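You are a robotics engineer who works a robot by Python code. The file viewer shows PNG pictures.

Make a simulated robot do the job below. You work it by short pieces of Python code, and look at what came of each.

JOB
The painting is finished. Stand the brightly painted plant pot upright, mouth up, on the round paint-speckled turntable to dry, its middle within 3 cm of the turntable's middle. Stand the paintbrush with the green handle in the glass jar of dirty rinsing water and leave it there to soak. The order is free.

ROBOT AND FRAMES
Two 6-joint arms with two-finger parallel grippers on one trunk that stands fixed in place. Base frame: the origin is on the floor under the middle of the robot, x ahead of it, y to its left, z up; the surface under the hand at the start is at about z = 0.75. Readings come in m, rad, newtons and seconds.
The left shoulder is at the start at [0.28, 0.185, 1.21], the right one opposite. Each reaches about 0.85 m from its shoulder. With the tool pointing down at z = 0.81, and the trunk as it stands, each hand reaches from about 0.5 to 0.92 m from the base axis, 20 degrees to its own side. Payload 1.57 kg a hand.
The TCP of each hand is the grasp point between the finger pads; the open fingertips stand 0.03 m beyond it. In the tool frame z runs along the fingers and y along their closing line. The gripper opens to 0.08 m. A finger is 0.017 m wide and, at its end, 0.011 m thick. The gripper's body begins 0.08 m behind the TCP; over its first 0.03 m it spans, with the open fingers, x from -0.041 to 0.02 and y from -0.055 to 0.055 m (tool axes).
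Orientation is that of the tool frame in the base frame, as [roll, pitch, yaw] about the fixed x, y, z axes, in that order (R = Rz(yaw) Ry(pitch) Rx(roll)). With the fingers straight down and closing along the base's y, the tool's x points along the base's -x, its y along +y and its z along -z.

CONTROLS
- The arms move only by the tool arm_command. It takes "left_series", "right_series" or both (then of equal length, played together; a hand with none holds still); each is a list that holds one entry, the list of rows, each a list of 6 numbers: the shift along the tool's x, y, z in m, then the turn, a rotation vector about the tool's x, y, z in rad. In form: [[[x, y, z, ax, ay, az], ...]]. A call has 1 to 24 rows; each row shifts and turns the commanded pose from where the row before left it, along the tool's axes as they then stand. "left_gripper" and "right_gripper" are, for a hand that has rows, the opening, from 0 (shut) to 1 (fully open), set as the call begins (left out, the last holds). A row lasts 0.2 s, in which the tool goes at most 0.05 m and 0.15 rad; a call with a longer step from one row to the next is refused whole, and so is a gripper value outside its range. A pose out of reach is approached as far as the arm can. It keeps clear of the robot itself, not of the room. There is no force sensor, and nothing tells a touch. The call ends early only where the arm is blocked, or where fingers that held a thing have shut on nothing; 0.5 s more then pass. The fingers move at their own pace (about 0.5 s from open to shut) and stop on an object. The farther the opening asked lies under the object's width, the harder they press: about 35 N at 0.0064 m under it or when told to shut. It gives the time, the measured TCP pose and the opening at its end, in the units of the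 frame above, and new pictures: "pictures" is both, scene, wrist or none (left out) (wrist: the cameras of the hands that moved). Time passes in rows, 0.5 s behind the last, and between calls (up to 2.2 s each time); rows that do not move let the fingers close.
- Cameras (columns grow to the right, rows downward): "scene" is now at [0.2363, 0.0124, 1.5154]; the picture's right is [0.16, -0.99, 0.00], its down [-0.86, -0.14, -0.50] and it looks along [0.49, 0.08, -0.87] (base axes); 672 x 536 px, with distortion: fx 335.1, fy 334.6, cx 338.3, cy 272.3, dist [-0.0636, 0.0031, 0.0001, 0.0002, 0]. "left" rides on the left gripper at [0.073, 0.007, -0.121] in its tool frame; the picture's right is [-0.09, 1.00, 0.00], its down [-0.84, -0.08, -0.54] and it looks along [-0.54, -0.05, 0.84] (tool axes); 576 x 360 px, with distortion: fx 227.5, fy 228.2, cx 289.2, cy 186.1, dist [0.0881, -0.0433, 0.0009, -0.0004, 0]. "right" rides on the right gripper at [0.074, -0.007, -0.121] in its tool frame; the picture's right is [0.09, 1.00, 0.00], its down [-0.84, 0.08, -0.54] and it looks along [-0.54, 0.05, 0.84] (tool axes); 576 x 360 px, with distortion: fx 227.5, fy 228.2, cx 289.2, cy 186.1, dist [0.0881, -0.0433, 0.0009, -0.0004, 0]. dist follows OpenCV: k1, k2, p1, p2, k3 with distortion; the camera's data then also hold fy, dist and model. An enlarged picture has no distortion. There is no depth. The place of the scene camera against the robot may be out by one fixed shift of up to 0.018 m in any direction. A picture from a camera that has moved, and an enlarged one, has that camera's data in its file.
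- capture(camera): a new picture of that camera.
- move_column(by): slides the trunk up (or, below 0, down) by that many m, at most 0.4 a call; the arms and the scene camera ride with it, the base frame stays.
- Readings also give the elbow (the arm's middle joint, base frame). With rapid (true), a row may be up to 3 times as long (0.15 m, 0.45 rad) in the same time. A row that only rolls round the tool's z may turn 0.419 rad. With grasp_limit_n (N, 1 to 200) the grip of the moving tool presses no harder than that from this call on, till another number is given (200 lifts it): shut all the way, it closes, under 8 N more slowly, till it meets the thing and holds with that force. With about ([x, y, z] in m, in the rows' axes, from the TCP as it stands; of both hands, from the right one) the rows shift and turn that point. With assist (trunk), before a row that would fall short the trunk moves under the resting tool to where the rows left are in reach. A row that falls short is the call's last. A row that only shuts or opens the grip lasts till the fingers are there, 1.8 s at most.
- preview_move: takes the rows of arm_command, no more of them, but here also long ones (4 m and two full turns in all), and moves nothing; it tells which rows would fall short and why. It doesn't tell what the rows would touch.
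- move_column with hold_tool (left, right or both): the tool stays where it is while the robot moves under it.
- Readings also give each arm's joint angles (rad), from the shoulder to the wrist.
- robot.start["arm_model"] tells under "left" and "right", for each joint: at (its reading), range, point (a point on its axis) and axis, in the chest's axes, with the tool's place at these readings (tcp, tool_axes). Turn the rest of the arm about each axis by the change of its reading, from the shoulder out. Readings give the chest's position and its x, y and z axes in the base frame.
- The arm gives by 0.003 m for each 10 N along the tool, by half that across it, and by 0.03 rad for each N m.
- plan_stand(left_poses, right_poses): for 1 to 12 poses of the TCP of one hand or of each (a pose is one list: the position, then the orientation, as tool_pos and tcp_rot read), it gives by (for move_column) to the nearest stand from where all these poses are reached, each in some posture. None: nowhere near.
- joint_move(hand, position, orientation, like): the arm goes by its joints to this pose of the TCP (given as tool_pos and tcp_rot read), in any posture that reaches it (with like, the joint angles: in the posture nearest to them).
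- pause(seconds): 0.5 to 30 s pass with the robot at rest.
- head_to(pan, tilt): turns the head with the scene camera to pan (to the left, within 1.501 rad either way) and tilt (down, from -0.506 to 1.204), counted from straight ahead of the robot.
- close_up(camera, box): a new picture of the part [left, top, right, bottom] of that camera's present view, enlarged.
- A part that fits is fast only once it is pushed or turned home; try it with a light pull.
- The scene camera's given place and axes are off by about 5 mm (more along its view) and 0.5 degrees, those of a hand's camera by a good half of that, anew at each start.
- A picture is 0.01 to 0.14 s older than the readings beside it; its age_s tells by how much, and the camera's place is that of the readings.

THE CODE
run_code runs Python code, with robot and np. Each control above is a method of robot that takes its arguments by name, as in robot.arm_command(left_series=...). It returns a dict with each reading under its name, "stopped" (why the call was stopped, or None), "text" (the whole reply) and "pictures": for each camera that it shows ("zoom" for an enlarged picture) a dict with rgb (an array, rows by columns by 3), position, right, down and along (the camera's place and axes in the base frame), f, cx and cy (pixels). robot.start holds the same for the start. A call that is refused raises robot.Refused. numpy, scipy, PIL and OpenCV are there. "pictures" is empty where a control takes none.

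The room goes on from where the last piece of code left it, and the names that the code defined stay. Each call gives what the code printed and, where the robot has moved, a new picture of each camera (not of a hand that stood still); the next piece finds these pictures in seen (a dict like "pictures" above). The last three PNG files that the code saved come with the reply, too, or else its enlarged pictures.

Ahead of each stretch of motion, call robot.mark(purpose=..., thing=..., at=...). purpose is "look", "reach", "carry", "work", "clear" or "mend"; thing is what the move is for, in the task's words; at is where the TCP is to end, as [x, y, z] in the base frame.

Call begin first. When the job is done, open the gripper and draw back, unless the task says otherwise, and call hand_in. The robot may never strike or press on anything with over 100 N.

Request:
begin()

```text
The code runs in /workdir/runs/start0.
clock: 0.0
left_tool_pos: [0.5378, 0.287, 1.2252]
left_tcp_rot: [-3.141, 0.001, -3.141]
left_grip_width: 0.0799
left_joint angles: [0.375, -0.115, 0.0, 2.117, 0.0, 1.14, -0.375]
left_elbow: [0.2779, 0.1864, 1.5391]
right_tool_pos: [0.5756, -0.1991, 1.1464]
right_tcp_rot: [-3.141, -0.001, 3.14]
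right_grip_width: 0.0798
right_joint angles: [0.045, 0.054, 0.0, 2.236, 0.0, 0.852, -0.045]
right_elbow: [0.331, -0.188, 1.5363]
trunk travel left (down, up): [-0.805, 0.185]
chest position: [0.2799, -0.0002, 1.2102]
chest axes: [[1.0, -0.0002, -0.0001], [0.0002, 1.0, 0.0], [0.0001, 0.0, 1.0]]
head pan, tilt: [0.162, 1.051]
at 0 s; pictures: scene, right, left
```

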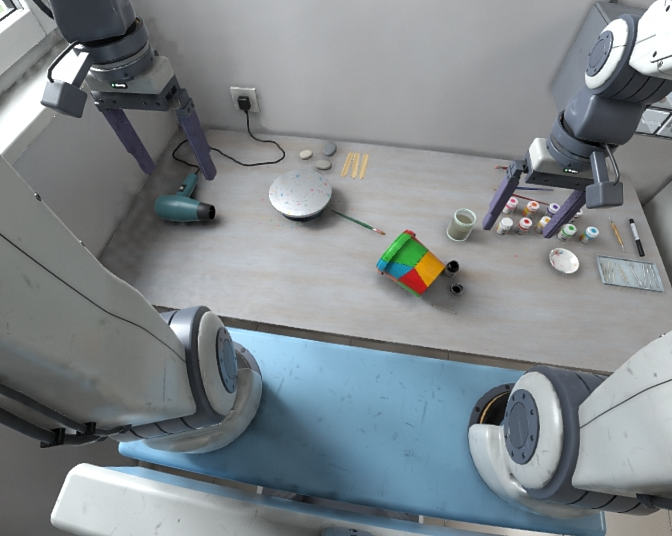

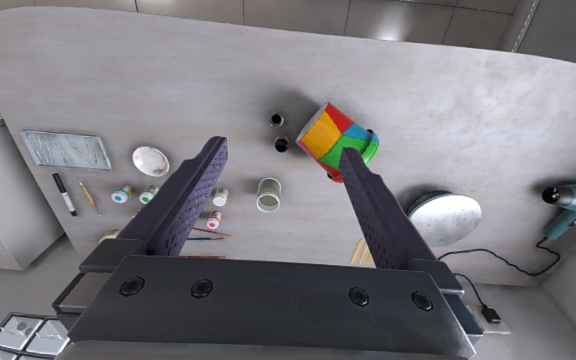

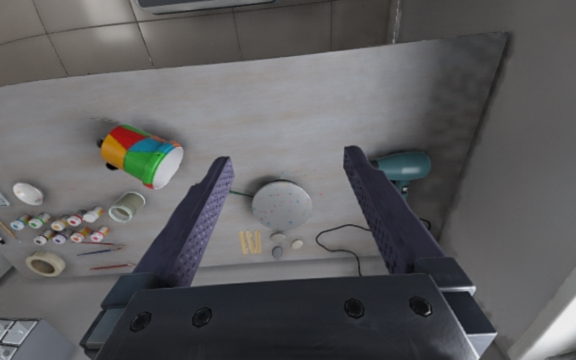

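```python
import json
s=robot.start
print(s.keys())
for k,v in s.items():
    if k not in ('pictures',): print(k, v)
for c,p in s['pictures'].items():
    print(c,{k:(v if k!='rgb' else v.shape) for k,v in p.items()})
z1=robot.close_up(camera='scene',box=[360,190,500,310])
z2=robot.close_up(camera='scene',box=[255,140,405,260])
z3=robot.close_up(camera='right',box=[240,85,400,225])
```

```text
dict_keys(['stopped', 'text', 'clock', 'left_tool_pos', 'left_tcp_rot', 'left_grip_width', 'left_joint angles', 'left_elbow', 'right_tool_pos', 'right_tcp_rot', 'right_grip_width', 'right_joint angles', 'right_elbow', 'trunk travel left (down, up)', 'chest position', 'chest axes', 'head pan, tilt', 'pictures', 'arm_model'])
stopped None
text clock: 0.0
left_tool_pos: [0.5378, 0.287, 1.2252]
left_tcp_rot: [-3.141, 0.001, -3.141]
left_grip_width: 0.0799
left_joint angles: [0.375, -0.115, 0.0, 2.117, 0.0, 1.14, -0.375]
left_elbow: [0.2779, 0.1864, 1.5391]
right_tool_pos: [0.5756, -0.1991, 1.1464]
right_tcp_rot: [-3.141, -0.001, 3.14]
right_grip_width: 0.0798
right_joint angles: [0.045, 0.054, 0.0, 2.236, 0.0, 0.852, -0.045]
right_elbow: [0.331, -0.188, 1.5363]
trunk travel left (down, up): [-0.805, 0.185]
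chest position: [0.2799, -0.0002, 1.2102]
chest axes: [[1.0, -0.0002, -0.0001], [0.0002, 1.0, 0.0], [0.0001, 0.0, 1.0]]
head pan, tilt: [0.162, 1.051]
clock 0.0
left_tool_pos [0.5378, 0.287, 1.2252]
left_tcp_rot [-3.141, 0.001, -3.141]
left_grip_width 0.0799
left_joint angles [0.375, -0.115, 0.0, 2.117, 0.0, 1.14, -0.375]
left_elbow [0.2779, 0.1864, 1.5391]
right_tool_pos [0.5756, -0.1991, 1.1464]
right_tcp_rot [-3.141, -0.001, 3.14]
right_grip_width 0.0798
right_joint angles [0.045, 0.054, 0.0, 2.236, 0.0, 0.852, -0.045]
right_elbow [0.331, -0.188, 1.5363]
trunk travel left (down, up) [-0.805, 0.185]
chest position [0.2799, -0.0002, 1.2102]
chest axes [[1.0, -0.0002, -0.0001], [0.0002, 1.0, 0.0], [0.0001, 0.0, 1.0]]
head pan, tilt [0.162, 1.051]
arm_model {'left': {'at': [0.37507, -0.11606, 0.0, 2.11743, -0.00017, 1.14005, -0.37525], 'range': [[-1.95477, 1.95477], [-0.31416, 2.70526], [0.0, 0.0], [0.03491, 2.56563], [-2.86234, 2.86234], [-2.00713, 2.00713], [-3.00197, 3.00197]], 'point': [[-0.0001, 0.185, -0.0999], [-0.0001, 0.185, 0.0001], [-0.0107, 0.1808, 0.098], [-0.0027, 0.184, 0.3306], [0.0899, 0.2204, 0.3239], [0.2575, 0.2864, 0.2412], [0.2575, 0.2864, 0.1712]], 'axis': [[-0.0001, 0.0, 1.0], [-0.3663, 0.9305, 0.0], [0.0, 0.0, 0.0], [-0.3663, 0.9305, 0.0], [-0.8455, -0.3329, 0.4174], [-0.3663, 0.9305, 0.0001], [0.0, -0.0001, 1.0]], 'slides': [False, False, False, False, False, False, False], 'tcp': [0.2575, 0.2864, 0.0162], 'tool_axes': [[-1.0, 0.0002, 0.0], [0.0002, 1.0, 0.0001], [0.0, 0.0001, -1.0]]}, 'right': {'at': [0.04555, 0.05376, 0.0, 2.23524, 0.0, 0.85242, -0.04555], 'range': [[-1.95477, 1.95477], [-0.31416, 2.70526], [0.0, 0.0], [0.03491, 2.56563], [-2.86234, 2.86234], [-2.00713, 2.00713], [-3.00197, 3.00197]], 'point': [[-0.0001, -0.185, -0.0999], [-0.0001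, -0.185, 0.0001], [0.0052, -0.1853, 0.0986], [0.0529, -0.1874, 0.3263], [0.1464, -0.1917, 0.2917], [0.2955, -0.1985, 0.1613], [0.2955, -0.1985, 0.0913]], 'axis': [[0.0001, 0.0, -1.0], [0.0456, 0.999, 0.0], [0.0, 0.0, 0.0], [0.0456, 0.999, 0.0], [0.7522, -0.0343, -0.658], [0.0455, 0.999, 0.0], [0.0001, 0.0, -1.0]], 'slides': [False, False, False, False, False, False, False], 'tcp': [0.2955, -0.1985, -0.0637], 'tool_axes': [[-1.0, 0.0001, -0.0001], [0.0001, 1.0, 0.0], [0.0001, 0.0, -1.0]]}}
scene {'position': array([0.2363, 0.0124, 1.5154]), 'right': array([ 0.161, -0.987,  0.   ]), 'down': array([-0.8566, -0.1397, -0.4967]), 'along': array([ 0.4902,  0.08  , -0.8679]), 'f': 335.1, 'cx': 338.3, 'cy': 272.3, 'fy': 334.6, 'dist': array([-0.0636,  0.0031,  0.0001,  0.0002,  0.    ]), 'model': 'radial', 'age_s': 0.087, 'rgb': (536, 672, 3)}
right {'position': array([ 0.5022, -0.2052,  1.2674]), 'right': array([-9.070e-02,  9.959e-01,  3.000e-04]), 'down': array([0.8374, 0.0761, 0.5412]), 'along': array([ 0.539 ,  0.0494, -0.8409]), 'f': 227.5, 'cx': 289.2, 'cy': 186.1, 'fy': 228.2, 'dist': array([ 0.0881, -0.0433,  0.0009, -0.0004,  0.    ]), 'model': 'radial', 'age_s': 0.092, 'rgb': (360, 576, 3)}
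left {'position': array([0.4653, 0.2933, 1.347 ]), 'right': array([ 9.150e-02,  9.958e-01, -3.000e-04]), 'down': array([ 0.8361, -0.0766,  0.5432]), 'along': array([ 0.5409, -0.05  , -0.8396]), 'f': 227.5, 'cx': 289.2, 'cy': 186.1, 'fy': 228.2, 'dist': array([ 0.0881, -0.0433,  0.0009, -0.0004,  0.    ]), 'model': 'radial', 'age_s': 0.066, 'rgb': (360, 576, 3)}
at 0 s; pictures: 002_zoom.png, 003_zoom.png, 004_zoom.png
```

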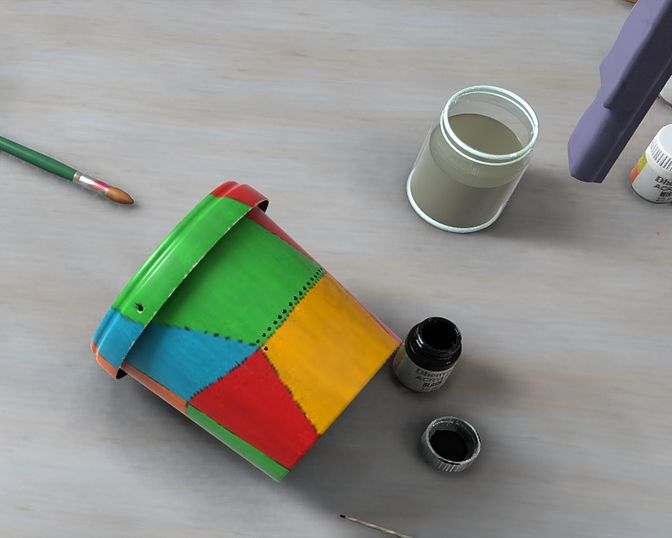

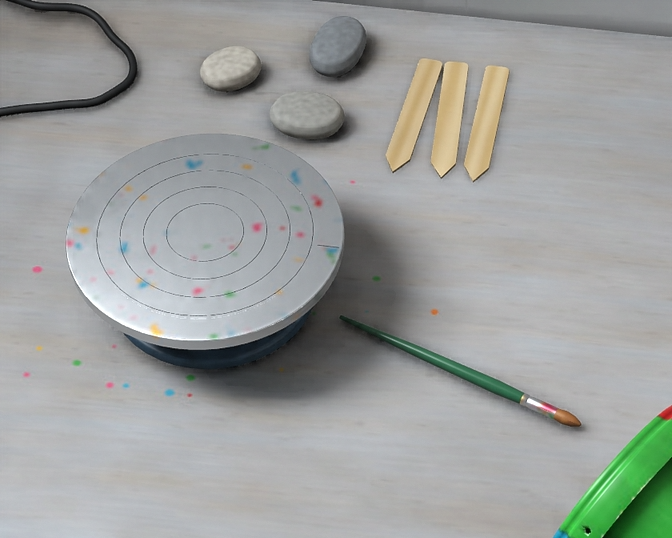

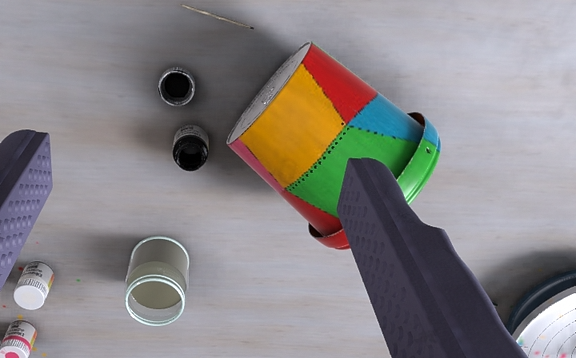

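```python
z4=robot.close_up(camera='left',box=[85,110,205,200])
z5=robot.close_up(camera='left',box=[215,160,335,240])
z6=robot.close_up(camera='scene',box=[470,140,672,300])
for z in (z1,z2,z3,z4,z5,z6):
    p=z['pictures']['zoom']; print({k:(v if k!='rgb' else v.shape) for k,v in p.items()})
```

```text
{'position': array([0.2363, 0.0124, 1.5154]), 'right': array([ 0.161, -0.987,  0.   ]), 'down': array([-0.8566, -0.1397, -0.4967]), 'along': array([ 0.4902,  0.08  , -0.8679]), 'f': 1472.7, 'cx': -73.7, 'cy': 369.1, 'age_s': 0.087, 'rgb': (538, 672, 3)}
{'position': array([0.2363, 0.0124, 1.5154]), 'right': array([ 0.161, -0.987,  0.   ]), 'down': array([-0.8566, -0.1397, -0.4967]), 'along': array([ 0.4902,  0.08  , -0.8679]), 'f': 1475.0, 'cx': 373.3, 'cy': 591.6, 'age_s': 0.087, 'rgb': (538, 672, 3)}
{'position': array([ 0.5022, -0.2052,  1.2674]), 'right': array([-9.070e-02,  9.959e-01,  3.000e-04]), 'down': array([0.8374, 0.0761, 0.5412]), 'along': array([ 0.539 ,  0.0494, -0.8409]), 'f': 591.2, 'cx': 210.1, 'cy': 258.0, 'age_s': 0.092, 'rgb': (358, 576, 3)}
{'position': array([0.4653, 0.2933, 1.347 ]), 'right': array([ 9.150e-02,  9.958e-01, -3.000e-04]), 'down': array([ 0.8361, -0.0766,  0.5432]), 'along': array([ 0.5409, -0.05  , -0.8396]), 'f': 924.3, 'cx': 853.7, 'cy': 302.8, 'age_s': 0.066, 'rgb': (358, 576, 3)}
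{'position': array([0.4653, 0.2933, 1.347 ]), 'right': array([ 9.150e-02,  9.958e-01, -3.000e-04]), 'down': array([ 0.8361, -0.0766,  0.5432]), 'along': array([ 0.5409, -0.05  , -0.8396]), 'f': 1026.2, 'cx': 350.8, 'cy': 117.2, 'age_s': 0.066, 'rgb': (358, 576, 3)}
{'position': array([0.2363, 0.0124, 1.5154]), 'right': array([ 0.161, -0.987,  0.   ]), 'down': array([-0.8566, -0.1397, -0.4967]), 'along': array([ 0.4902,  0.08  , -0.8679]), 'f': 980.5, 'cx': -389.3, 'cy': 436.0, 'age_s': 0.087, 'rgb': (538, 672, 3)}
at 0 s; pictures: 005_zoom.png, 006_zoom.png, 007_zoom.png
```

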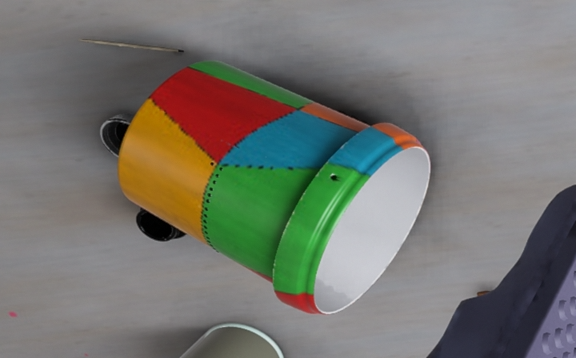

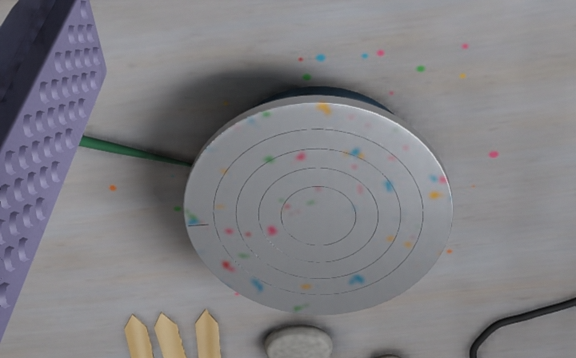

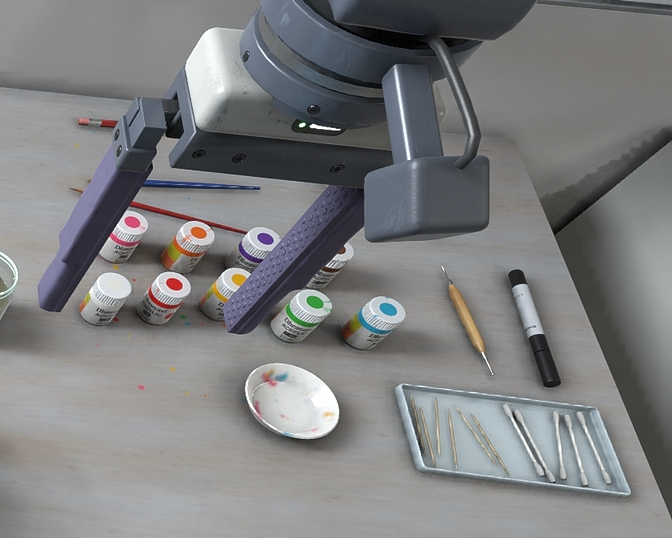

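```python
import cv2
from scipy.spatial.transform import Rotation as Rot
from scipy.optimize import least_squares
from PIL import Image
Z=lambda z: z['pictures']['zoom']
def ray(p,uv):
    u,v=uv
    if 'dist' in p:
        K=np.array([[p['f'],0,p['cx']],[0,p['fy'],p['cy']],[0,0,1]])
        x,y=cv2.undistortPoints(np.array([[[u,v]]],float),K,np.array(p['dist']))[0,0]
    else:
        x=(u-p['cx'])/p['f']; y=(v-p['cy'])/p['f']
    d=x*np.array(p['right'])+y*np.array(p['down'])+np.array(p['along'])
    return np.array(p['position']),d/np.linalg.norm(d)
def proj(p,P):
    P=np.atleast_2d(P)-p['position']
    x=P@p['right']/(P@p['along']); y=P@p['down']/(P@p['along'])
    if 'dist' in p:
        k1,k2,p1,p2,k3=p['dist']; r2=x*x+y*y; k=1+k1*r2+k2*r2**2+k3*r2**3
        x,y=x*k+2*p1*x*y+p2*(r2+2*x*x), y*k+p1*(r2+2*y*y)+2*p2*x*y
    return np.c_[p['f']*x+p['cx'],p.get('fy',p['f'])*y+p['cy']]
def onz(p,uv,z):
    o,d=ray(p,uv); return o+d*(z-o[2])/d[2]
def tri(*obs):
    A=np.zeros((3,3));b=np.zeros(3);rs=[]
    for p,uv in obs:
        o,d=ray(p,uv);M=np.eye(3)-np.outer(d,d);A+=M;b+=M@o;rs.append((o,M))
    X=np.linalg.solve(A,b)
    return X.round(4),[round(float(np.linalg.norm(M@(X-o))),4) for o,M in rs]
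a,b,c,d,e=Z(z1),Z(z2),Z(z3),Z(z4),Z(z5)
for n,(u1,u3,u4) in dict(dot=((139.5,308),(428.5,150),(334,177)),dot2=((265,349),(343,123),(212,162)),pick=((342,517),(252,28),(182,51))).items():
    print(n,tri((a,u1),(c,u3),(d,u4)),tri((c,u3),(d,u4)),tri((a,u1),(c,u3)),tri((a,u1),(d,u4)))
for n,(u2,u5) in dict(o=((434,312),(113,188)),b=((169,392),(320,58)),p=((37,269),(493,154)),g=((77,362),(420,69)),tp=((257,228),(272,231)),tp2=((198,291),(301,157)),tb=((194,164),(357,279))).items():
    print(n,tri((b,u2),(e,u5)))
```

```text
dot (array([ 0.662 , -0.0294,  0.8568]), [0.0027, 0.0055, 0.0049]) (array([ 0.6618, -0.0278,  0.8563]), [0.005, 0.005]) (array([ 0.6543, -0.0321,  0.867 ]), [0.002, 0.002]) (array([ 0.6691, -0.0328,  0.8492]), [0.001, 0.001])
dot2 (array([ 0.6475, -0.0964,  0.8557]), [0.0026, 0.0054, 0.0043]) (array([ 0.6472, -0.0951,  0.8548]), [0.0046, 0.0046]) (array([ 0.6399, -0.0977,  0.8671]), [0.0021, 0.0021]) (array([ 0.6536, -0.1   ,  0.8495]), [0.0005, 0.0005])
pick (array([ 0.6092, -0.1618,  0.7519]), [0.0027, 0.0056, 0.005]) (array([ 0.6089, -0.1604,  0.7513]), [0.0051, 0.0051]) (array([ 0.6013, -0.1615,  0.7683]), [0.0012, 0.0012]) (array([ 0.6156, -0.167 ,  0.7426]), [0.0007, 0.0007])
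o (array([0.8993, 0.078 , 0.7405]), [0.0022, 0.0022])
b (array([0.8066, 0.2412, 0.7365]), [0.002, 0.002])
p (array([0.8987, 0.3576, 0.734 ]), [0.0023, 0.0023])
g (array([0.8232, 0.3087, 0.7336]), [0.002, 0.002])
tp (array([0.9066, 0.1984, 0.7938]), [0.0028, 0.0028])
tp2 (array([0.8487, 0.2253, 0.7915]), [0.0023, 0.0023])
tb (array([0.9573, 0.2526, 0.7926]), [0.0023, 0.0023])
at 0 s; pictures: none, as the robot has not moved
```

```python
z7=robot.close_up(camera='scene',box=[470,165,582,255])
z8=robot.close_up(camera='scene',box=[120,115,232,205])
z9=robot.close_up(camera='scene',box=[362,215,474,305])
```

```text
at 0 s; pictures: 008_zoom.png, 009_zoom.png, 010_zoom.png
```

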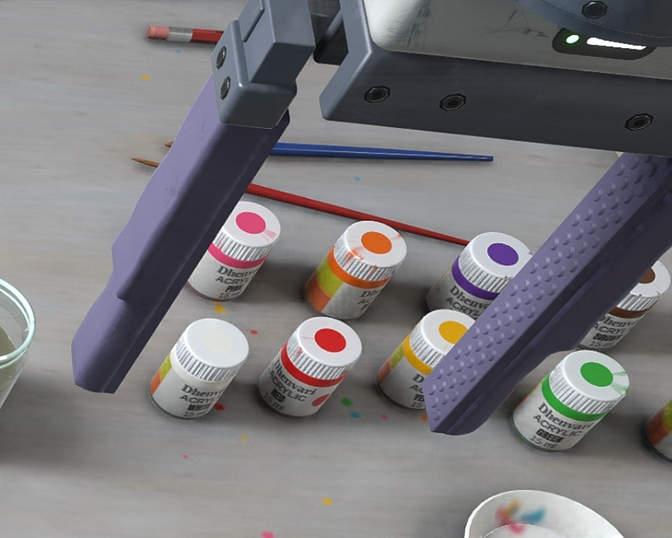

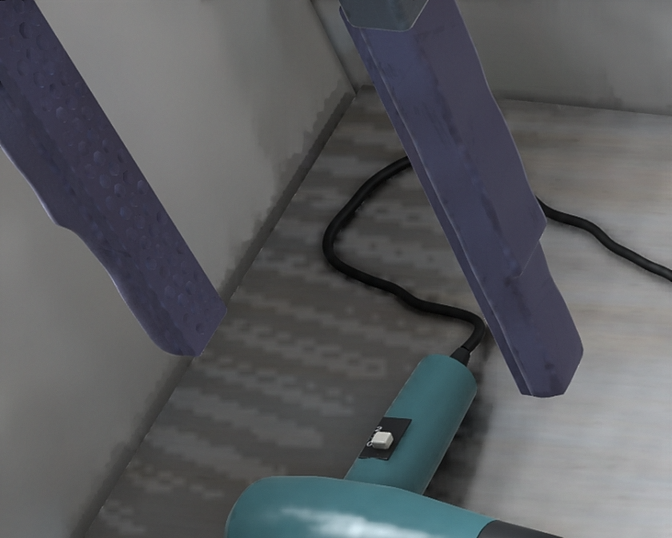

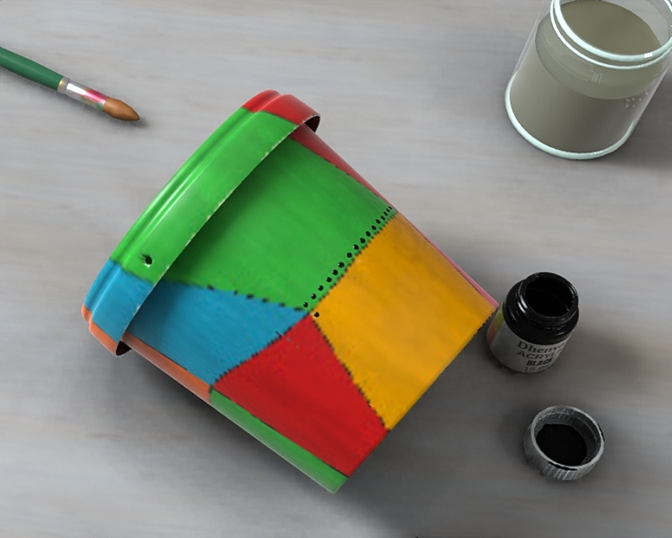

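```python
z10=robot.close_up(camera='right',box=[220,165,316,225])
z11=robot.close_up(camera='left',box=[90,175,186,235])
z12=robot.close_up(camera='right',box=[390,175,510,255])
```

```text
at 0 s; pictures: 011_zoom.png, 012_zoom.png, 013_zoom.png
```

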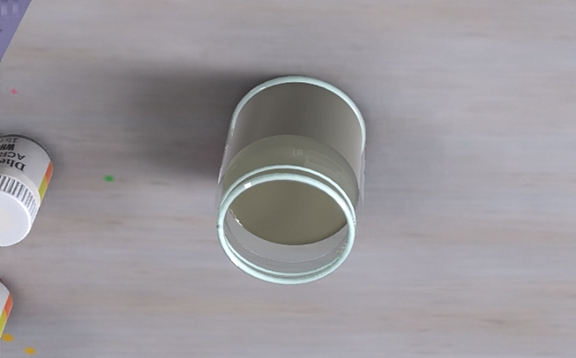

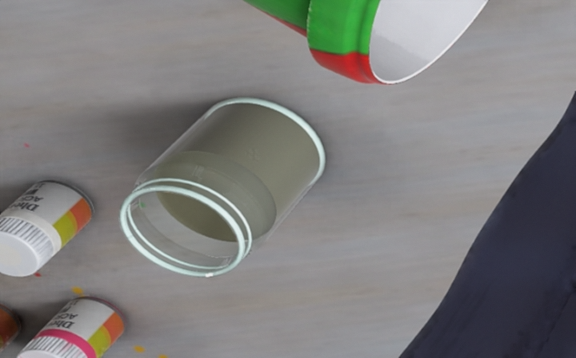

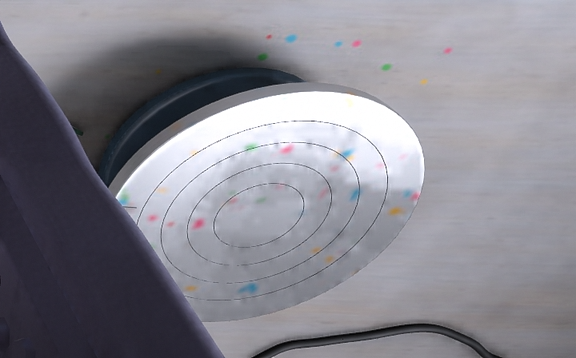

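```python
P={i:Z(globals()['z%d'%i]) for i in range(1,13)}
camof={1:'s',2:'s',3:'r',4:'l',5:'l',6:'s',7:'s',8:'s',9:'s',10:'r',11:'l',12:'r'}
pts={
'dot':(0,[(1,(139.5,308)),(3,(428.5,150)),(4,(334,177))]),
'dot2':(0,[(1,(265,349)),(3,(343,123)),(4,(212,162))]),
'pick':(1,[(1,(342,517)),(3,(252,28)),(4,(182,51))]),
'o':(1,[(2,(434,312)),(5,(113,188))]),
'b':(1,[(2,(169.5,392.5)),(5,(320.5,58)),(12,(291,38.5))]),
'p':(1,[(2,(37,269.5)),(5,(493.5,154))]),
'p2':(1,[(2,(26.5,374.5)),(5,(465,46)),(12,(447.5,50.5))]),
'p3':(1,[(2,(110,385)),(5,(380.5,52.5)),(12,(356.5,43.5))]),
'g':(1,[(2,(77,362.5)),(5,(420.5,69)),(12,(386.5,67.5))]),
'g2':(1,[(2,(191,377.5)),(5,(307,77)),(12,(262.5,57.5))]),
'pk':(1,[(1,(658,233)),(10,(14,91.5)),(11,(26.5,145.5)),(7,(185,456))]),
'tp':(2,[(2,(257,228)),(5,(272,231)),(12,(198.5,223.5))]),
'tp2':(2,[(2,(198,291)),(5,(301,157)),(12,(287,149))]),
'tb':(2,[(2,(194,164)),(5,(357,279)),(12,(249,289))]),
}
fing=[(7,(115,392),[0.5756-0.006,-0.1991+0.04,1.1164]),(7,(432,432),[0.5756-0.006,-0.1991-0.04,1.1164]),
      (8,(197,356),[0.5378-0.006,0.287+0.04,1.1952]),(8,(226,312),[0.5378+0.006,0.287+0.04,1.1952]),(8,(524,394),[0.5378-0.006,0.287-0.04,1.1952])]
for i,uv,X in fing: print(uv,proj(P[i],X).round(1))
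def corr(p,c):
    q=dict(p);R=Rot.from_rotvec(c[3:]).as_matrix()
    q['position']=p['position']+c[:3]
    for k in('right','down','along'): q[k]=R@p[k]
    return q
names=list(pts)
def res(x,verbose=False):
    C=dict(s=x[:6],r=x[6:12],l=x[12:18]);zt,ztt=x[18:20];X=x[20:].reshape(-1,3)
    r=[C['s']/([.010]*3+[.007]*3),C['r']/([.0025]*3+[.005]*3),C['l']/([.0025]*3+[.005]*3),[(zt-.75)/.01]]
    for n,Xi in zip(names,X):
        t,ob=pts[n]
        for i,uv in ob:
            e_=(proj(corr(P[i],C[camof[i]]),Xi)[0]-uv); r.append(e_/1.0)
            if verbose: print(n,i,e_.round(1),Xi.round(4))
        if t: r.append([(Xi[2]-(zt if t==1 else ztt))/.0007])
    for i,uv,Xi in fing:
        e_=(proj(corr(P[i],C['s']),Xi)[0]-uv); r.append(e_/6)
        if verbose: print('f',e_.round(1))
    return np.concatenate(r)
x0=np.r_[np.zeros(18),.75,.8,np.array([tri(*[(P[i],uv) for i,uv in pts[n][1]])[0] for n in names]).ravel()]
sol=least_squares(res,x0,x_scale=.001);res(sol.x,True)
print(sol.x[:18].reshape(3,6).round(4),sol.x[18:20],sol.cost)
cov=np.linalg.inv(sol.jac.T@sol.jac);print(np.sqrt(np.diag(cov))[:26].round(4))
C=dict(s=sol.x[:6],r=sol.x[6:12],l=sol.x[12:18])
Q={i:corr(P[i],C[camof[i]]) for i in P}
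```

```text
(115, 392) [[ 97.4 390.7]]
(432, 432) [[407.7 430. ]]
(197, 356) [[175.2 341.5]]
(226, 312) [[197.2 306.8]]
(524, 394) [[492.1 380.3]]
dot 1 [0.1 0.2] [ 0.6628 -0.0258  0.8567]
dot 3 [0.1 0.4] [ 0.6628 -0.0258  0.8567]
dot 4 [ 0.  -0.1] [ 0.6628 -0.0258  0.8567]
dot2 1 [0.3 0.6] [ 0.6482 -0.0928  0.8556]
dot2 3 [0.5 0.2] [ 0.6482 -0.0928  0.8556]
dot2 4 [0.1 0.5] [ 0.6482 -0.0928  0.8556]
pick 1 [ 0.2 -0.5] [ 0.6099 -0.1581  0.751 ]
pick 3 [0.2 0. ] [ 0.6099 -0.1581  0.751 ]
pick 4 [-0.  -0.5] [ 0.6099 -0.1581  0.751 ]
o 2 [ 0.  -0.1] [0.8882 0.0836 0.7511]
o 5 [ 0.  -0.1] [0.8882 0.0836 0.7511]
b 2 [ 0.2 -0.2] [0.7949 0.2439 0.7511]
b 5 [ 0.1 -0.3] [0.7949 0.2439 0.7511]
b 12 [0.  0.1] [0.7949 0.2439 0.7511]
p 2 [0.2 0.2] [0.8832 0.3573 0.7511]
p 5 [0.2 0.1] [0.8832 0.3573 0.7511]
p2 2 [ 0.2 -0.1] [0.7947 0.3397 0.751 ]
p2 5 [ 0.  -0.1] [0.7947 0.3397 0.751 ]
p2 12 [0.1 0. ] [0.7947 0.3397 0.751 ]
p3 2 [-0.1 -0. ] [0.7947 0.2837 0.751 ]
p3 5 [-0.1  0.1] [0.7947 0.2837 0.751 ]
p3 12 [ 0.  -0.1] [0.7947 0.2837 0.751 ]
g 2 [-0.  -0.1] [0.8093 0.3097 0.7512]
g 5 [ 0.2 -0.2] [0.8093 0.3097 0.7512]
g 12 [-0.2 -0.1] [0.8093 0.3097 0.7512]
g2 2 [-0.3 -0.2] [0.809  0.2331 0.751 ]
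g2 5 [-0.2  0.2] [0.809  0.2331 0.751 ]
g2 12 [-0.  -0.3] [0.809  0.2331 0.751 ]
pk 1 [-0.1  0. ] [ 0.8379 -0.3509  0.7512]
pk 10 [-0.1  0.1] [ 0.8379 -0.3509  0.7512]
pk 11 [0.1 0.2] [ 0.8379 -0.3509  0.7512]
pk 7 [0.1 0.4] [ 0.8379 -0.3509  0.7512]
tp 2 [ 0.1 -0.4] [0.8939 0.2018 0.8058]
tp 5 [-0.  -0.6] [0.8939 0.2018 0.8058]
tp 12 [0.  0.1] [0.8939 0.2018 0.8058]
tp2 2 [-0.2 -0. ] [0.8354 0.2282 0.8059]
tp2 5 [-0.1 -0.4] [0.8354 0.2282 0.8059]
tp2 12 [-0.1  0.4] [0.8354 0.2282 0.8059]
tb 2 [-0.5  0.3] [0.9428 0.2549 0.8059]
tb 5 [-0.2  0.9] [0.9428 0.2549 0.8059]
tb 12 [-0.1 -0.5] [0.9428 0.2549 0.8059]
f [ 1.8 -0.9]
f [-4.9 -3.1]
f [ 5.8 -2.7]
f [-1.7  6.6]
f [-5.6 -3.7]
[[-0.001   0.0051  0.0019  0.0039  0.0003 -0.0031]
 [ 0.0041  0.0032  0.0006 -0.001  -0.0035 -0.0018]
 [-0.0017  0.0001 -0.0007  0.0015  0.0043  0.0018]] [0.75108608 0.80583947] 8.791242437909922
[0.0016 0.002  0.0015 0.0025 0.0034 0.0027 0.0017 0.0016 0.0017 0.0026
 0.0034 0.0026 0.0016 0.0016 0.0016 0.0023 0.0031 0.0025 0.0042 0.0038
 0.0024 0.0011 0.0032 0.0023 0.0012 0.0032]
at 0 s; pictures: none, as the robot has not moved
```

```python
ZT=0.751
def circ(c,n,r,N=360):
    n=np.array(n,float)/np.linalg.norm(n);u=np.cross(n,[0.3,0.1,1.0] if abs(n[2])<.8 else [1,0,0]);u/=np.linalg.norm(u);v=np.cross(n,u)
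    t=np.linspace(0,2*np.pi,N+1)[:,None];return c+r*(np.cos(t)*u+np.sin(t)*v)
def dcurve(p,Cv,uvs):
    q=proj(p,Cv);A=q[:-1];B=q[1:]-A;out=[]
    for uv in uvs:
        t=np.clip(((uv-A)*B).sum(1)/((B*B).sum(1)+1e-12),0,1);out.append(np.linalg.norm(A+t[:,None]*B-uv,axis=1).min())
    return np.array(out)
def draw(p,curves,name,sc=2):
    im=cv2.resize(p['rgb'],None,fx=sc,fy=sc,interpolation=cv2.INTER_CUBIC).copy()
    for Cv in curves:
        q=(proj(p,Cv)+.5)*sc-.5
        if len(q)==1: cv2.circle(im,tuple(int(v) for v in q[0].round()),3,(255,0,255),1)
        else: cv2.polylines(im,[q.round().astype(np.int32)],False,(255,0,255),1)
    Image.fromarray(im).save(name)
print('turntable',onz(Q[2],(205,232),.8058),onz(Q[5],(318.5,215.5),.8058),onz(Q[12],(259,215),.8058),onz(Q[2],(343,235),.8058))
print('brush end',onz(Q[2],(341,318),ZT+.003),'ferrule',onz(Q[2],(523,399),ZT+.005),'tip',onz(Q[2],(582,424),ZT+.005))
print('brush w',np.linalg.norm(onz(Q[2],(484,373),ZT+.005)-onz(Q[2],(478,387),ZT+.005)))
# jar
j10=[(220,230),(287,177),(354,227),(287,282),(240,268),(335,265),(238,193),(335,192)]
j11=[(122,218),(165,186),(248,245),(205,275),(150,258),(215,201)]
j1=[(443,118),(487,87),(538,128),(495,160)]
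def rj(x): 
    Cv=circ(x[:3],[0,0,1],x[3]);return np.r_[dcurve(Q[10],Cv,j10),dcurve(Q[11],Cv,j11),dcurve(Q[1],Cv,j1)]
X0=tri((Q[10],(287,229)),(Q[11],(185,230)))[0]
sj=least_squares(rj,np.r_[X0,.028],x_scale=.001);print('jar',sj.x,sj.cost)
# pot
m4=[(415,147),(430,168),(420,208),(398,250),(365,292),(330,313),(314,293),(322,253),(342,213),(372,173)]
b3=[(309,42),(228,142),(262,90),(285,60),(240,115),(290,78),(265,111),(243,134)]
b9=[(338,491),(388,430),(440,372),(497,309)]
s9=[(116,354),(128,322),(158,278),(205,217),(255,164),(297,128),(319,116)]
s4=[(325,164),(295,205),(273,275),(372,126),(280,240)]
def potm(x):
    m=np.array([np.cos(x[3])*np.cos(x[4]),np.sin(x[3])*np.cos(x[4]),np.sin(x[4])])
    return m,circ(x[:3],m,x[5]),circ(x[:3]-m*x[6],m,x[7]),circ(x[:3]-m*x[8],m,x[9])
def rp(x):
    m,M,B,S=potm(x);return np.r_[dcurve(Q[4],M,m4),dcurve(Q[3],B,b3),dcurve(Q[9],B,b9),dcurve(Q[9],S,s9),dcurve(Q[4],S,s4)]
sp=least_squares(rp,np.r_[onz(Q[4],(372,230),.812),1.0,.15,.06,.125,.048,.022,.066],x_scale=.001);print('pot',sp.x.round(4),sp.cost)
m,M,B,S=potm(sp.x);print(m,M[:,2].min(),B[:,2].min(),S[:,2].min())
for i in (4,3,9): draw(Q[i],[M,B,S],'f%d.png'%i)
print('bottle',tri((Q[1],(434,338)),(Q[3],(190,154))),'cap',tri((Q[1],(452,441)),(Q[3],(176,88))))
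```

```text
turntable [0.88488296 0.23441179 0.8058    ] [0.88405389 0.23433673 0.8058    ] [0.88410755 0.23438621 0.8058    ] [0.89609637 0.14581212 0.8058    ]
brush end [0.87095438 0.14402386 0.754     ] ferrule [0.82122827 0.01681049 0.756     ] tip [ 0.80733749 -0.02237203  0.756     ]
brush w 0.012159901804142219
jar [ 0.84857145 -0.22396681  0.82336241  0.02759004] 20.57282849187536
pot [ 0.716  -0.0376  0.8212  0.9919  0.1391  0.0605  0.1281  0.0501  0.022
  0.065 ] 12.858850702451697
[0.54180391 0.82898738 0.13866667] 0.7612652406857311 0.7537583374042505 0.7537664321970675
bottle (array([ 0.7127, -0.2009,  0.7868]), [0.0016, 0.0016]) cap (array([ 0.6634, -0.2179,  0.7592]), [0.0003, 0.0003])
at 0 s; pictures: f4.png, f3.png, f9.png
```

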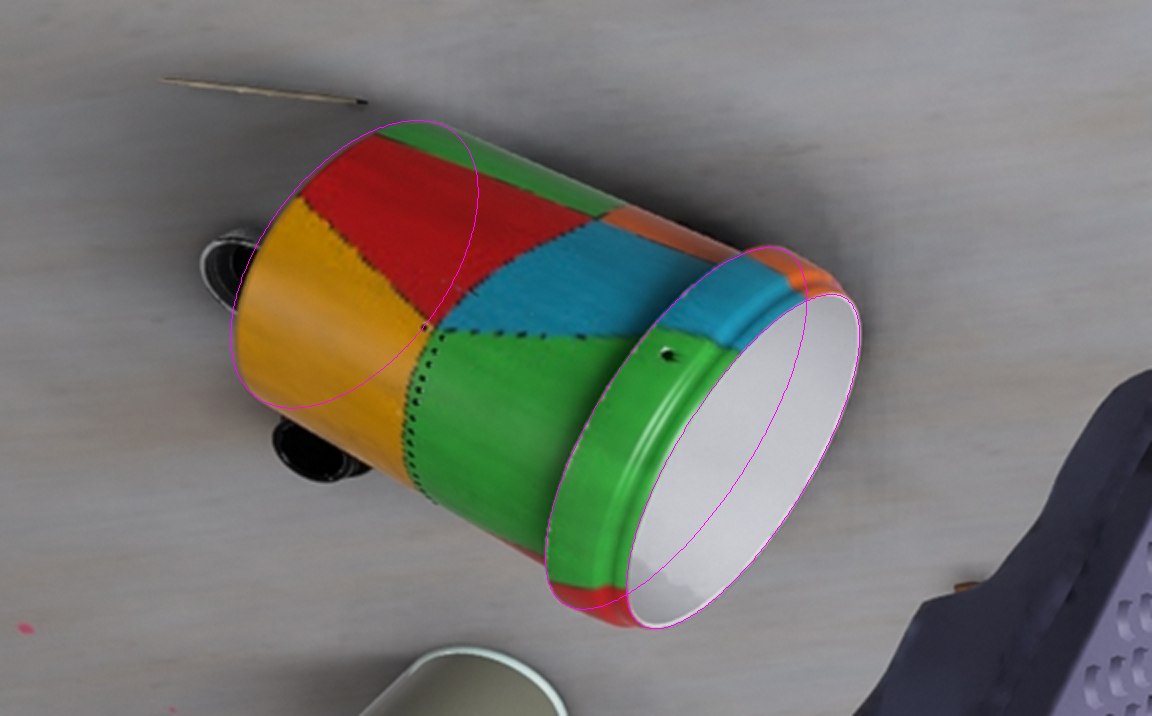

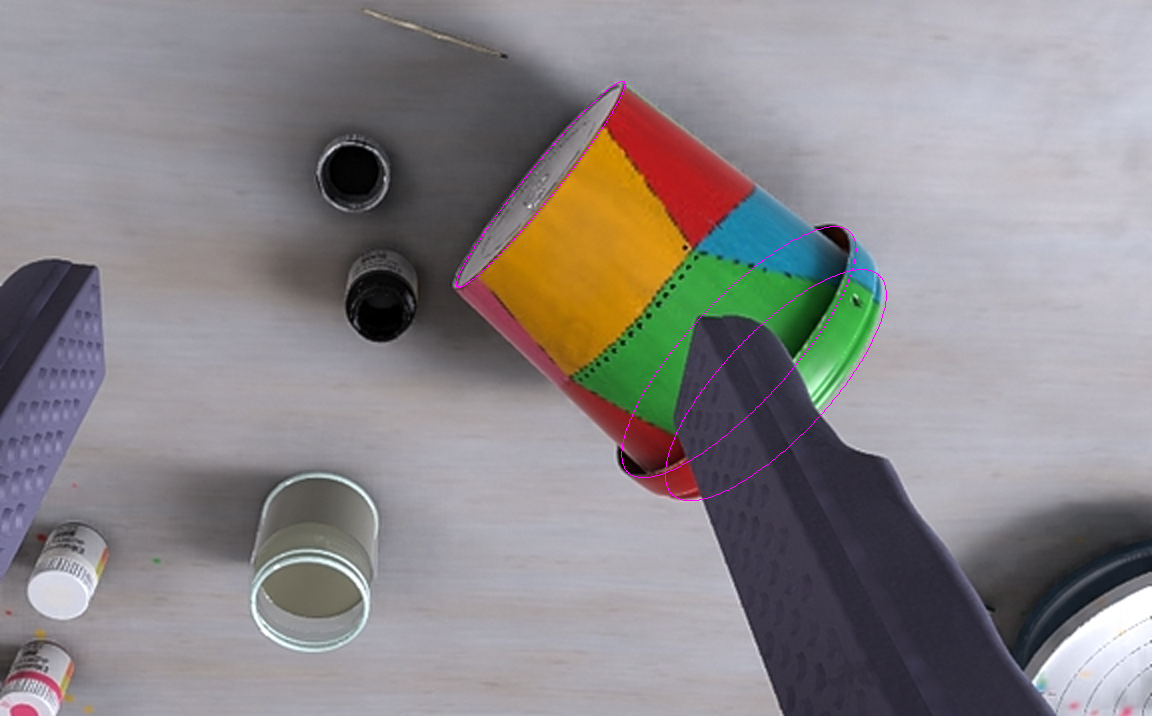

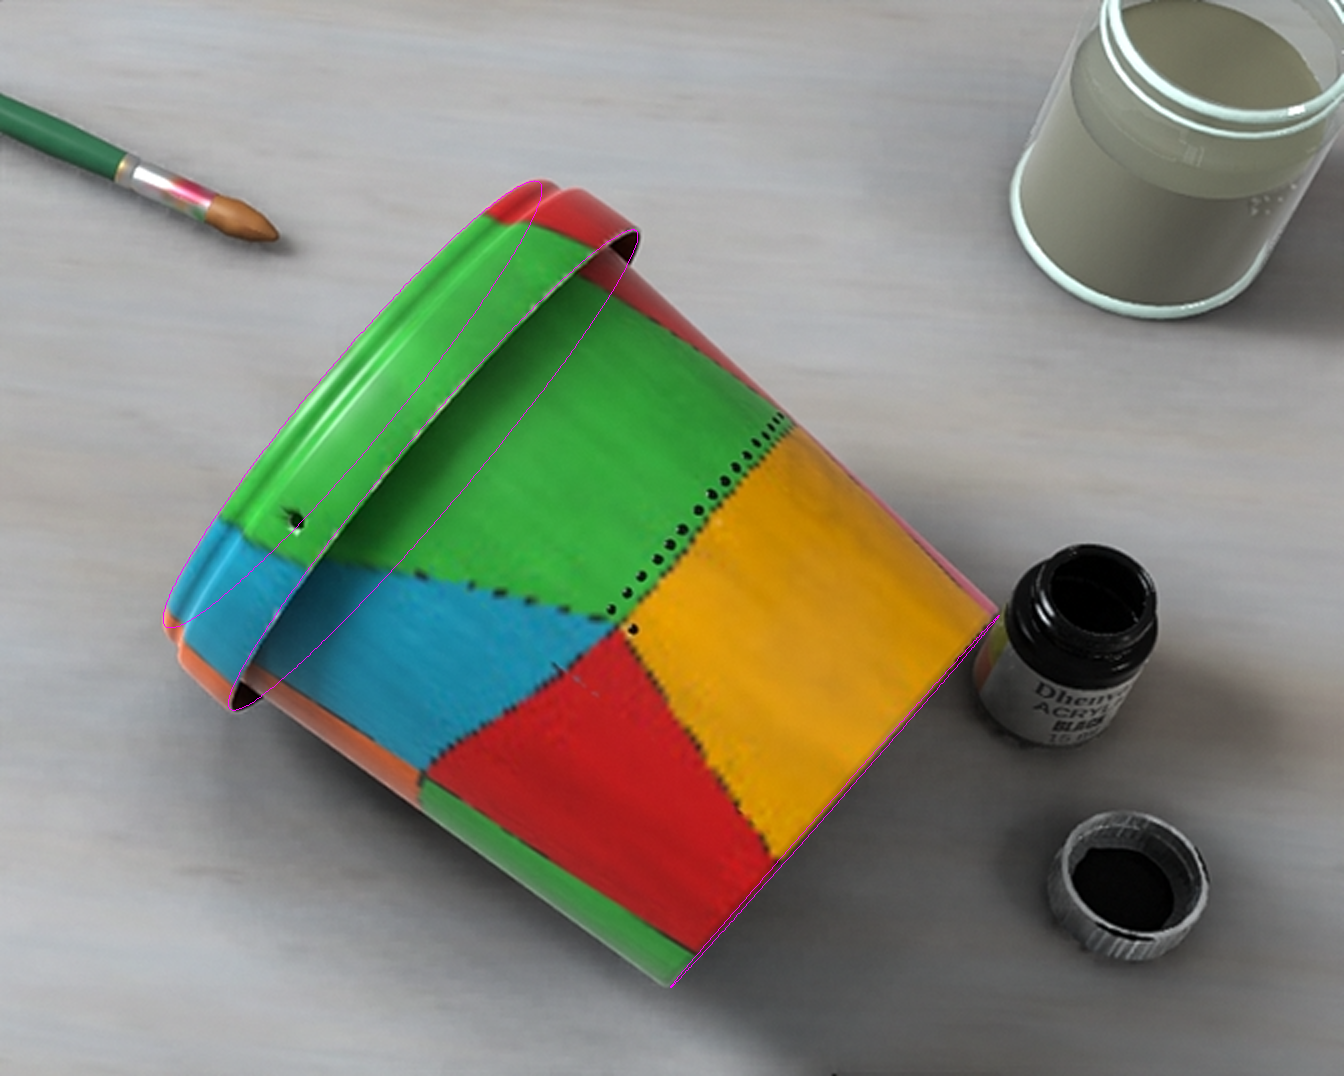

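```python
AM=s['arm_model']['left'];JI=[0,1,3,4,5,6]
def fk(q,chest=np.array([0.2799,-0.0002,1.2102]),full=False):
    R=np.eye(3);t=np.zeros(3);js=[]
    for j,qq in zip(JI,q):
        p=np.array(AM['point'][j]);ax=np.array(AM['axis'][j]);ax/=np.linalg.norm(ax)
        js.append(R@p+t+chest)
        Rj=Rot.from_rotvec(ax*(qq-AM['at'][j])).as_matrix()
        t=t+R@(p-Rj@p);R=R@Rj
    out=(R@np.array(AM['tcp'])+t+chest,Rot.from_matrix(R@np.array(AM['tool_axes']).T).as_matrix())
    return out+(np.array(js),) if full else out
lo=np.array([AM['range'][j][0] for j in JI]);hi=np.array([AM['range'][j][1] for j in JI])
def ik(p,R,q0,dz=0):
    ch=np.array([0.2799,-0.0002,1.2102+dz])
    def r(q):
        a,b=fk(q,ch);return np.r_[a-p,.2*Rot.from_matrix(b@R.T).as_rotvec()]
    o=least_squares(r,np.clip(q0,lo+1e-3,hi-1e-3),bounds=(lo,hi));return o.x,np.linalg.norm(o.fun)
q0=np.array([AM['at'][j] for j in JI])
un=lambda v:np.array(v,float)/np.linalg.norm(v)
UP=np.array([0,0,1.])
Mc=sp.x[:3].copy();Mc[2]-=.001;u=un(UP-m*m[2]);be=np.radians(4)
zt=-(m*np.cos(be)+u*np.sin(be));xt=un(np.cross(UP,m));Rg=np.c_[xt,np.cross(zt,xt),zt]
Pg=Mc+u*.062-m*.010
print(Pg,Rg.round(3))
Rup=Rot.from_rotvec(un(np.cross(m,UP))*np.arccos(m[2])).as_matrix()
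Bc=Mc-m*.128;TT=np.array([.8843,.2344,.8058])
def place(yaw):
    Rr=Rot.from_euler('z',yaw,degrees=True).as_matrix()@Rup
    return TT+Rr@(Pg-Bc),Rr@Rg
tip=np.array([.8073,-.0224,.756]);end=np.array([.871,.144,.754]);bd=un((tip-end)*[1,1,0])
JAR=np.array([.8486,-.224,.8234])
for dz in (0,-.08,-.15):
    print('dz',dz)
    qg,e_=ik(Pg,Rg,[0,1,1,1.3,1.5,0],dz);print('grasp',qg.round(2),round(e_,4))
    qg,e_=ik(Pg,Rg,[0,1,1,-1.3,1.5,0],dz);print('grasp',qg.round(2),round(e_,4))
    q,e_=ik(Pg-.065*zt,Rg,qg,dz);print('pre',q.round(2),round(e_,4))
    for yw in (0,-30,30):
        q,e_=ik(*place(yw),q0,dz);print('place',yw,place(yw)[0].round(3),q.round(2),round(e_,4))
    for sg in (1,-1):
        x_=sg*bd;Rb=np.c_[x_,np.cross(-UP,x_),-UP];Pb=tip-bd*.11;Pb[2]=.783
        qb,e_=ik(Pb,Rb,[0,1.2,.8,0,1,0],dz);print('brush',sg,qb.round(2),round(e_,4))
        for az in (-35,-60,-85):
            h=np.array([np.cos(np.radians(az)),np.sin(np.radians(az)),0]);pt=np.radians(22)
            z_=h*np.cos(pt)-UP*np.sin(pt);bb=-h*np.sin(pt)-UP*np.cos(pt);x_=sg*bb
            Rj=np.c_[x_,np.cross(z_,x_),z_];Pj=np.r_[JAR[:2],.758]-h*.015-bb*.11-z_*.027
            for qi in ([-.5,1,1.3,0,-.6,0],[-.5,1,1.3,2,.8,0],[-.5,1,1.3,-2,.8,0],[-.5,1,1.3,2,.8,-2],[-.5,1,1.3,-2,.8,2]):
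                q,e_=ik(Pj,Rj,qi,dz)
                if e_<1e-3: print('   jar',az,q.round(2))
```

```text
[ 0.705893   -0.05312625  0.88018578] [[-0.837  0.113 -0.535]
 [ 0.547  0.174 -0.819]
 [ 0.    -0.978 -0.207]]
dz 0
grasp [-0.1   1.81  0.51  1.08  1.76 -0.85] 0.0
grasp [-0.1   1.81  0.51  1.08  1.76 -0.85] 0.0
pre [ 0.    1.9   0.23  1.06  1.89 -0.71] 0.0117
place 0 [0.85  0.183 0.924] [-0.03  1.16  1.1  -0.08  0.84 -0.5 ] 0.0
place -30 [0.829 0.206 0.924] [ 0.03  1.08  1.29 -0.05  0.71 -1.1 ] 0.0
place 30 [0.881 0.172 0.924] [-0.05  1.33  0.74 -0.08  1.08  0.03] 0.0
brush 1 [-0.18  1.61  0.64  0.    0.89  1.39] 0.0
   jar -35 [-0.63  1.5   1.18  0.02 -0.72 -0.01]
   jar -35 [-0.63  1.5   1.18  0.02 -0.72 -0.01]
   jar -35 [-0.63  1.5   1.18  0.02 -0.72 -0.01]
   jar -60 [-0.46  1.56  1.   -0.87 -0.74  0.47]
   jar -60 [-0.46  1.56  1.    2.28  0.74 -2.67]
   jar -60 [-0.46  1.56  1.   -0.87 -0.74  0.47]
   jar -60 [-0.46  1.56  1.    2.28  0.74 -2.67]
brush -1 [-0.18  1.61  0.64  0.    0.89 -1.75] 0.0
   jar -60 [-0.46  1.56  1.    2.28  0.74  0.47]
   jar -60 [-0.46  1.56  1.    2.28  0.74  0.47]
   jar -60 [-0.46  1.56  1.    2.28  0.74  0.47]
dz -0.08
grasp [-0.1   1.49  0.94  1.07  1.71 -0.94] 0.0
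grasp [-0.1   1.49  0.94  1.07  1.71 -0.94] 0.0
pre [-0.    1.59  0.63  1.03  1.88 -0.8 ] 0.0
place 0 [0.85  0.183 0.924] [-0.03  1.01  1.13 -0.07  0.97 -0.51] 0.0
place -30 [0.829 0.206 0.924] [ 0.03  0.93  1.31 -0.04  0.85 -1.1 ] 0.0
place 30 [0.881 0.172 0.924] [-0.05  1.18  0.77 -0.08  1.19  0.02] 0.0
brush 1 [-0.18  1.36  0.9   0.    0.88  1.39] 0.0
   jar -35 [-0.63  1.27  1.38  0.03 -0.7  -0.01]
   jar -35 [-0.63  1.27  1.38  0.03 -0.7  -0.01]
   jar -35 [-0.63  1.27  1.38  0.03 -0.7  -0.01]
   jar -60 [-0.46  1.32  1.23 -0.87 -0.74  0.48]
   jar -60 [-0.46  1.32  1.23  2.27  0.74 -2.67]
   jar -60 [-0.46  1.32  1.23 -0.87 -0.74  0.48]
   jar -60 [-0.46  1.32  1.23  2.27  0.74 -2.67]
   jar -85 [-0.35  1.57  0.62 -1.66 -1.    1.07]
   jar -85 [-0.35  1.57  0.62  1.48  1.   -2.07]
   jar -85 [-0.35  1.57  0.62 -1.66 -1.    1.07]
   jar -85 [-0.35  1.57  0.62  1.48  1.   -2.07]
   jar -85 [-0.35  1.57  0.62 -1.66 -1.    1.07]
brush -1 [-0.18  1.36  0.9   0.    0.88 -1.75] 0.0
   jar -60 [-0.46  1.32  1.23  2.27  0.74  0.48]
   jar -60 [-0.46  1.32  1.23  2.27  0.74  0.48]
   jar -60 [-0.46  1.32  1.23  2.27  0.74  0.48]
   jar -85 [-0.35  1.57  0.62  1.48  1.    1.07]
   jar -85 [-0.35  1.57  0.62  1.48  1.    1.07]
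   jar -85 [-0.35  1.57  0.62 -1.66 -1.   -2.08]
   jar -85 [-0.35  1.57  0.62  1.48  1.    1.07]
dz -0.15
grasp [-0.1   1.29  1.11  1.07  1.73 -0.92] 0.0
grasp [-0.1   1.29  1.11  1.07  1.73 -0.92] 0.0
pre [-0.    1.37  0.86  1.03  1.87 -0.8 ] 0.0
place 0 [0.85  0.183 0.924] [-0.03  0.91  1.08 -0.07  1.12 -0.52] 0.0
place -30 [0.829 0.206 0.924] [ 0.03  0.82  1.26 -0.04  1.   -1.11] 0.0
place 30 [0.881 0.172 0.924] [-0.05  1.1   0.69 -0.07  1.35  0.01] 0.0
brush 1 [-0.18  1.19  1.    0.    0.95  1.39] 0.0
   jar -35 [-0.63  1.09  1.49  0.03 -0.62 -0.02]
   jar -35 [-0.63  1.09  1.49  0.03 -0.62 -0.02]
   jar -35 [-0.63  1.09  1.49  0.03 -0.62 -0.02]
   jar -60 [-0.46  1.14  1.35 -0.93 -0.7   0.55]
   jar -60 [-0.46  1.14  1.35  2.21  0.7  -2.59]
   jar -60 [-0.46  1.14  1.35 -0.93 -0.7   0.55]
   jar -60 [-0.46  1.14  1.35  2.21  0.7  -2.59]
   jar -60 [-0.46  1.14  1.35 -0.93 -0.7   0.55]
   jar -85 [-0.35  1.36  0.83 -1.66 -1.    1.07]
   jar -85 [-0.35  1.36  0.83  1.48  1.   -2.08]
   jar -85 [-0.35  1.36  0.83 -1.66 -1.    1.07]
   jar -85 [-0.35  1.36  0.83  1.48  1.   -2.08]
   jar -85 [-0.35  1.36  0.83 -1.66 -1.    1.07]
brush -1 [-0.18  1.19  1.    0.    0.95 -1.75] 0.0
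   jar -60 [-0.46  1.14  1.35  2.21  0.7   0.55]
   jar -60 [-0.46  1.14  1.35  2.21  0.7   0.55]
   jar -60 [-0.46  1.14  1.35  2.21  0.7   0.55]
   jar -85 [-0.35  1.36  0.83  1.48  1.    1.07]
   jar -85 [-0.35  1.36  0.83  1.48  1.    1.07]
   jar -85 [-0.35  1.36  0.83 -1.66 -1.   -2.08]
   jar -85 [-0.35  1.36  0.83  1.48  1.    1.07]
at 0 s; pictures: none, as the robot has not moved
```

```python
from scipy.spatial.transform import Slerp
last=s
def pose(r=None):
    r=r or last;return np.array(r['left_tool_pos']),Rot.from_euler('xyz',r['left_tcp_rot']).as_matrix()
def torows(poses,start=None):
    p,R=start or pose();rows=[]
    for p2,R2 in poses:
        rows.append([float(v) for v in np.r_[R.T@(p2-p),Rot.from_matrix(R.T@R2).as_rotvec()]]);p,R=p2,R2
    return rows
def sample(f,v=.04,w=.13,ease=True):
    ts=np.linspace(0,1,401);ps=[f(t) for t in ts]
    c=np.r_[0,np.cumsum([max(np.linalg.norm(b[0]-a[0])/v,Rot.from_matrix(a[1].T@b[1]).magnitude()/w,1e-9) for a,b in zip(ps,ps[1:])])]
    n=1
    while True:
        wt=np.ones(n)
        if ease and n>=3: wt[0]=.5;wt[-1]=.4
        if ease and n>=6: wt[1]=.85;wt[-2]=.75
        if wt.sum()>=c[-1]: break
        n+=1
    return [f(t) for t in np.interp(np.cumsum(wt)/wt.sum()*c[-1],c,ts)]
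def bez(ps,t):
    ps=[np.array(p,float) for p in ps]
    while len(ps)>1: ps=[a+(b-a)*t for a,b in zip(ps,ps[1:])]
    return ps[0]
def sl(Ra,Rb,t): return Ra@Rot.from_rotvec(Rot.from_matrix(Ra.T@Rb).as_rotvec()*float(np.clip(t,0,1))).as_matrix()
def qnow(): return np.array(last['left_joint angles'])[JI]
def check(poses):
    q=qnow();dz=last['chest position'][2]-1.2102
    for p,R in poses:
        q,e_=ik(p,R,q,dz);print(p.round(3),q.round(2),round(e_,4))
def go(poses,**kw):
    global last
    last=robot.arm_command(left_series=[torows(poses)],**kw)
    p,R=pose();print('stopped',last['stopped'],'pos',p,'err',(p-poses[-1][0]).round(4),Rot.from_matrix(R@poses[-1][1].T).as_rotvec().round(3),'grip',last['left_grip_width'],'chest',last['chest position'],last['left_joint angles'])
    return last
robot.mark(purpose='reach',thing='the brightly painted plant pot',at=[float(v) for v in Pg])
last=robot.move_column(by=-0.09);print(last['text'])
p0,R0=pose();Ppre=Pg-.065*zt
path=sample(lambda t:(bez([p0,Ppre+np.array([-.02,.09,.04]),Ppre],t),sl(R0,Rg,1-(1-t)**1.6)),v=.045)
check(path);print(robot.preview_move(left_series=[torows(path)])['text'])
```

```text
clock: 1.6
left_tool_pos: [0.5367, 0.2852, 1.1368]
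left_tcp_rot: [-3.141, 0.001, -3.141]
left_grip_width: 0.0799
left_joint angles: [0.375, -0.117, 0.0, 2.115, 0.0, 1.141, -0.375]
left_elbow: [0.2777, 0.1839, 1.4497]
right_tool_pos: [0.5761, -0.1985, 1.0569]
right_tcp_rot: [-3.141, 0.0, 3.14]
right_grip_width: 0.0798
right_joint angles: [0.045, 0.052, 0.0, 2.234, 0.0, 0.853, -0.045]
right_elbow: [0.332, -0.1877, 1.4459]
trunk travel left (down, up): [-0.715, 0.275]
chest position: [0.2797, 0.0, 1.1203]
chest axes: [[1.0, 0.0, 0.0], [0.0, 1.0, 0.0], [0.0, 0.0, 1.0]]
head pan, tilt: [0.162, 1.051]
[0.547 0.274 1.126] [ 0.36 -0.07  2.11  0.05  1.14 -0.41] 0.0
[0.564 0.256 1.107] [ 0.35  0.03  2.08  0.14  1.14 -0.47] 0.0
[0.584 0.234 1.085] [ 0.33  0.15  2.04  0.25  1.15 -0.55] 0.0
[0.603 0.212 1.063] [ 0.3   0.28  1.98  0.35  1.17 -0.63] 0.0
[0.622 0.19  1.041] [ 0.28  0.41  1.91  0.44  1.2  -0.71] 0.0
[0.641 0.167 1.02 ] [ 0.25  0.54  1.83  0.53  1.26 -0.79] 0.0
[0.659 0.145 0.999] [ 0.23  0.68  1.72  0.61  1.32 -0.85] 0.0
[0.676 0.121 0.979] [ 0.2   0.83  1.6   0.68  1.41 -0.9 ] 0.0
[0.693 0.097 0.958] [ 0.16  0.98  1.45  0.75  1.5  -0.93] 0.0
[0.71  0.071 0.938] [ 0.12  1.14  1.27  0.82  1.62 -0.94] 0.0
[0.725 0.042 0.917] [ 0.07  1.32  1.04  0.9   1.74 -0.92] 0.0
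[0.736 0.016 0.901] [ 0.03  1.48  0.8   0.99  1.84 -0.85] 0.0
[0.741 0.    0.894] [-0.    1.55  0.68  1.03  1.87 -0.8 ] 0.0
every row is in reach
at 2 s; pictures: scene, right, left
```

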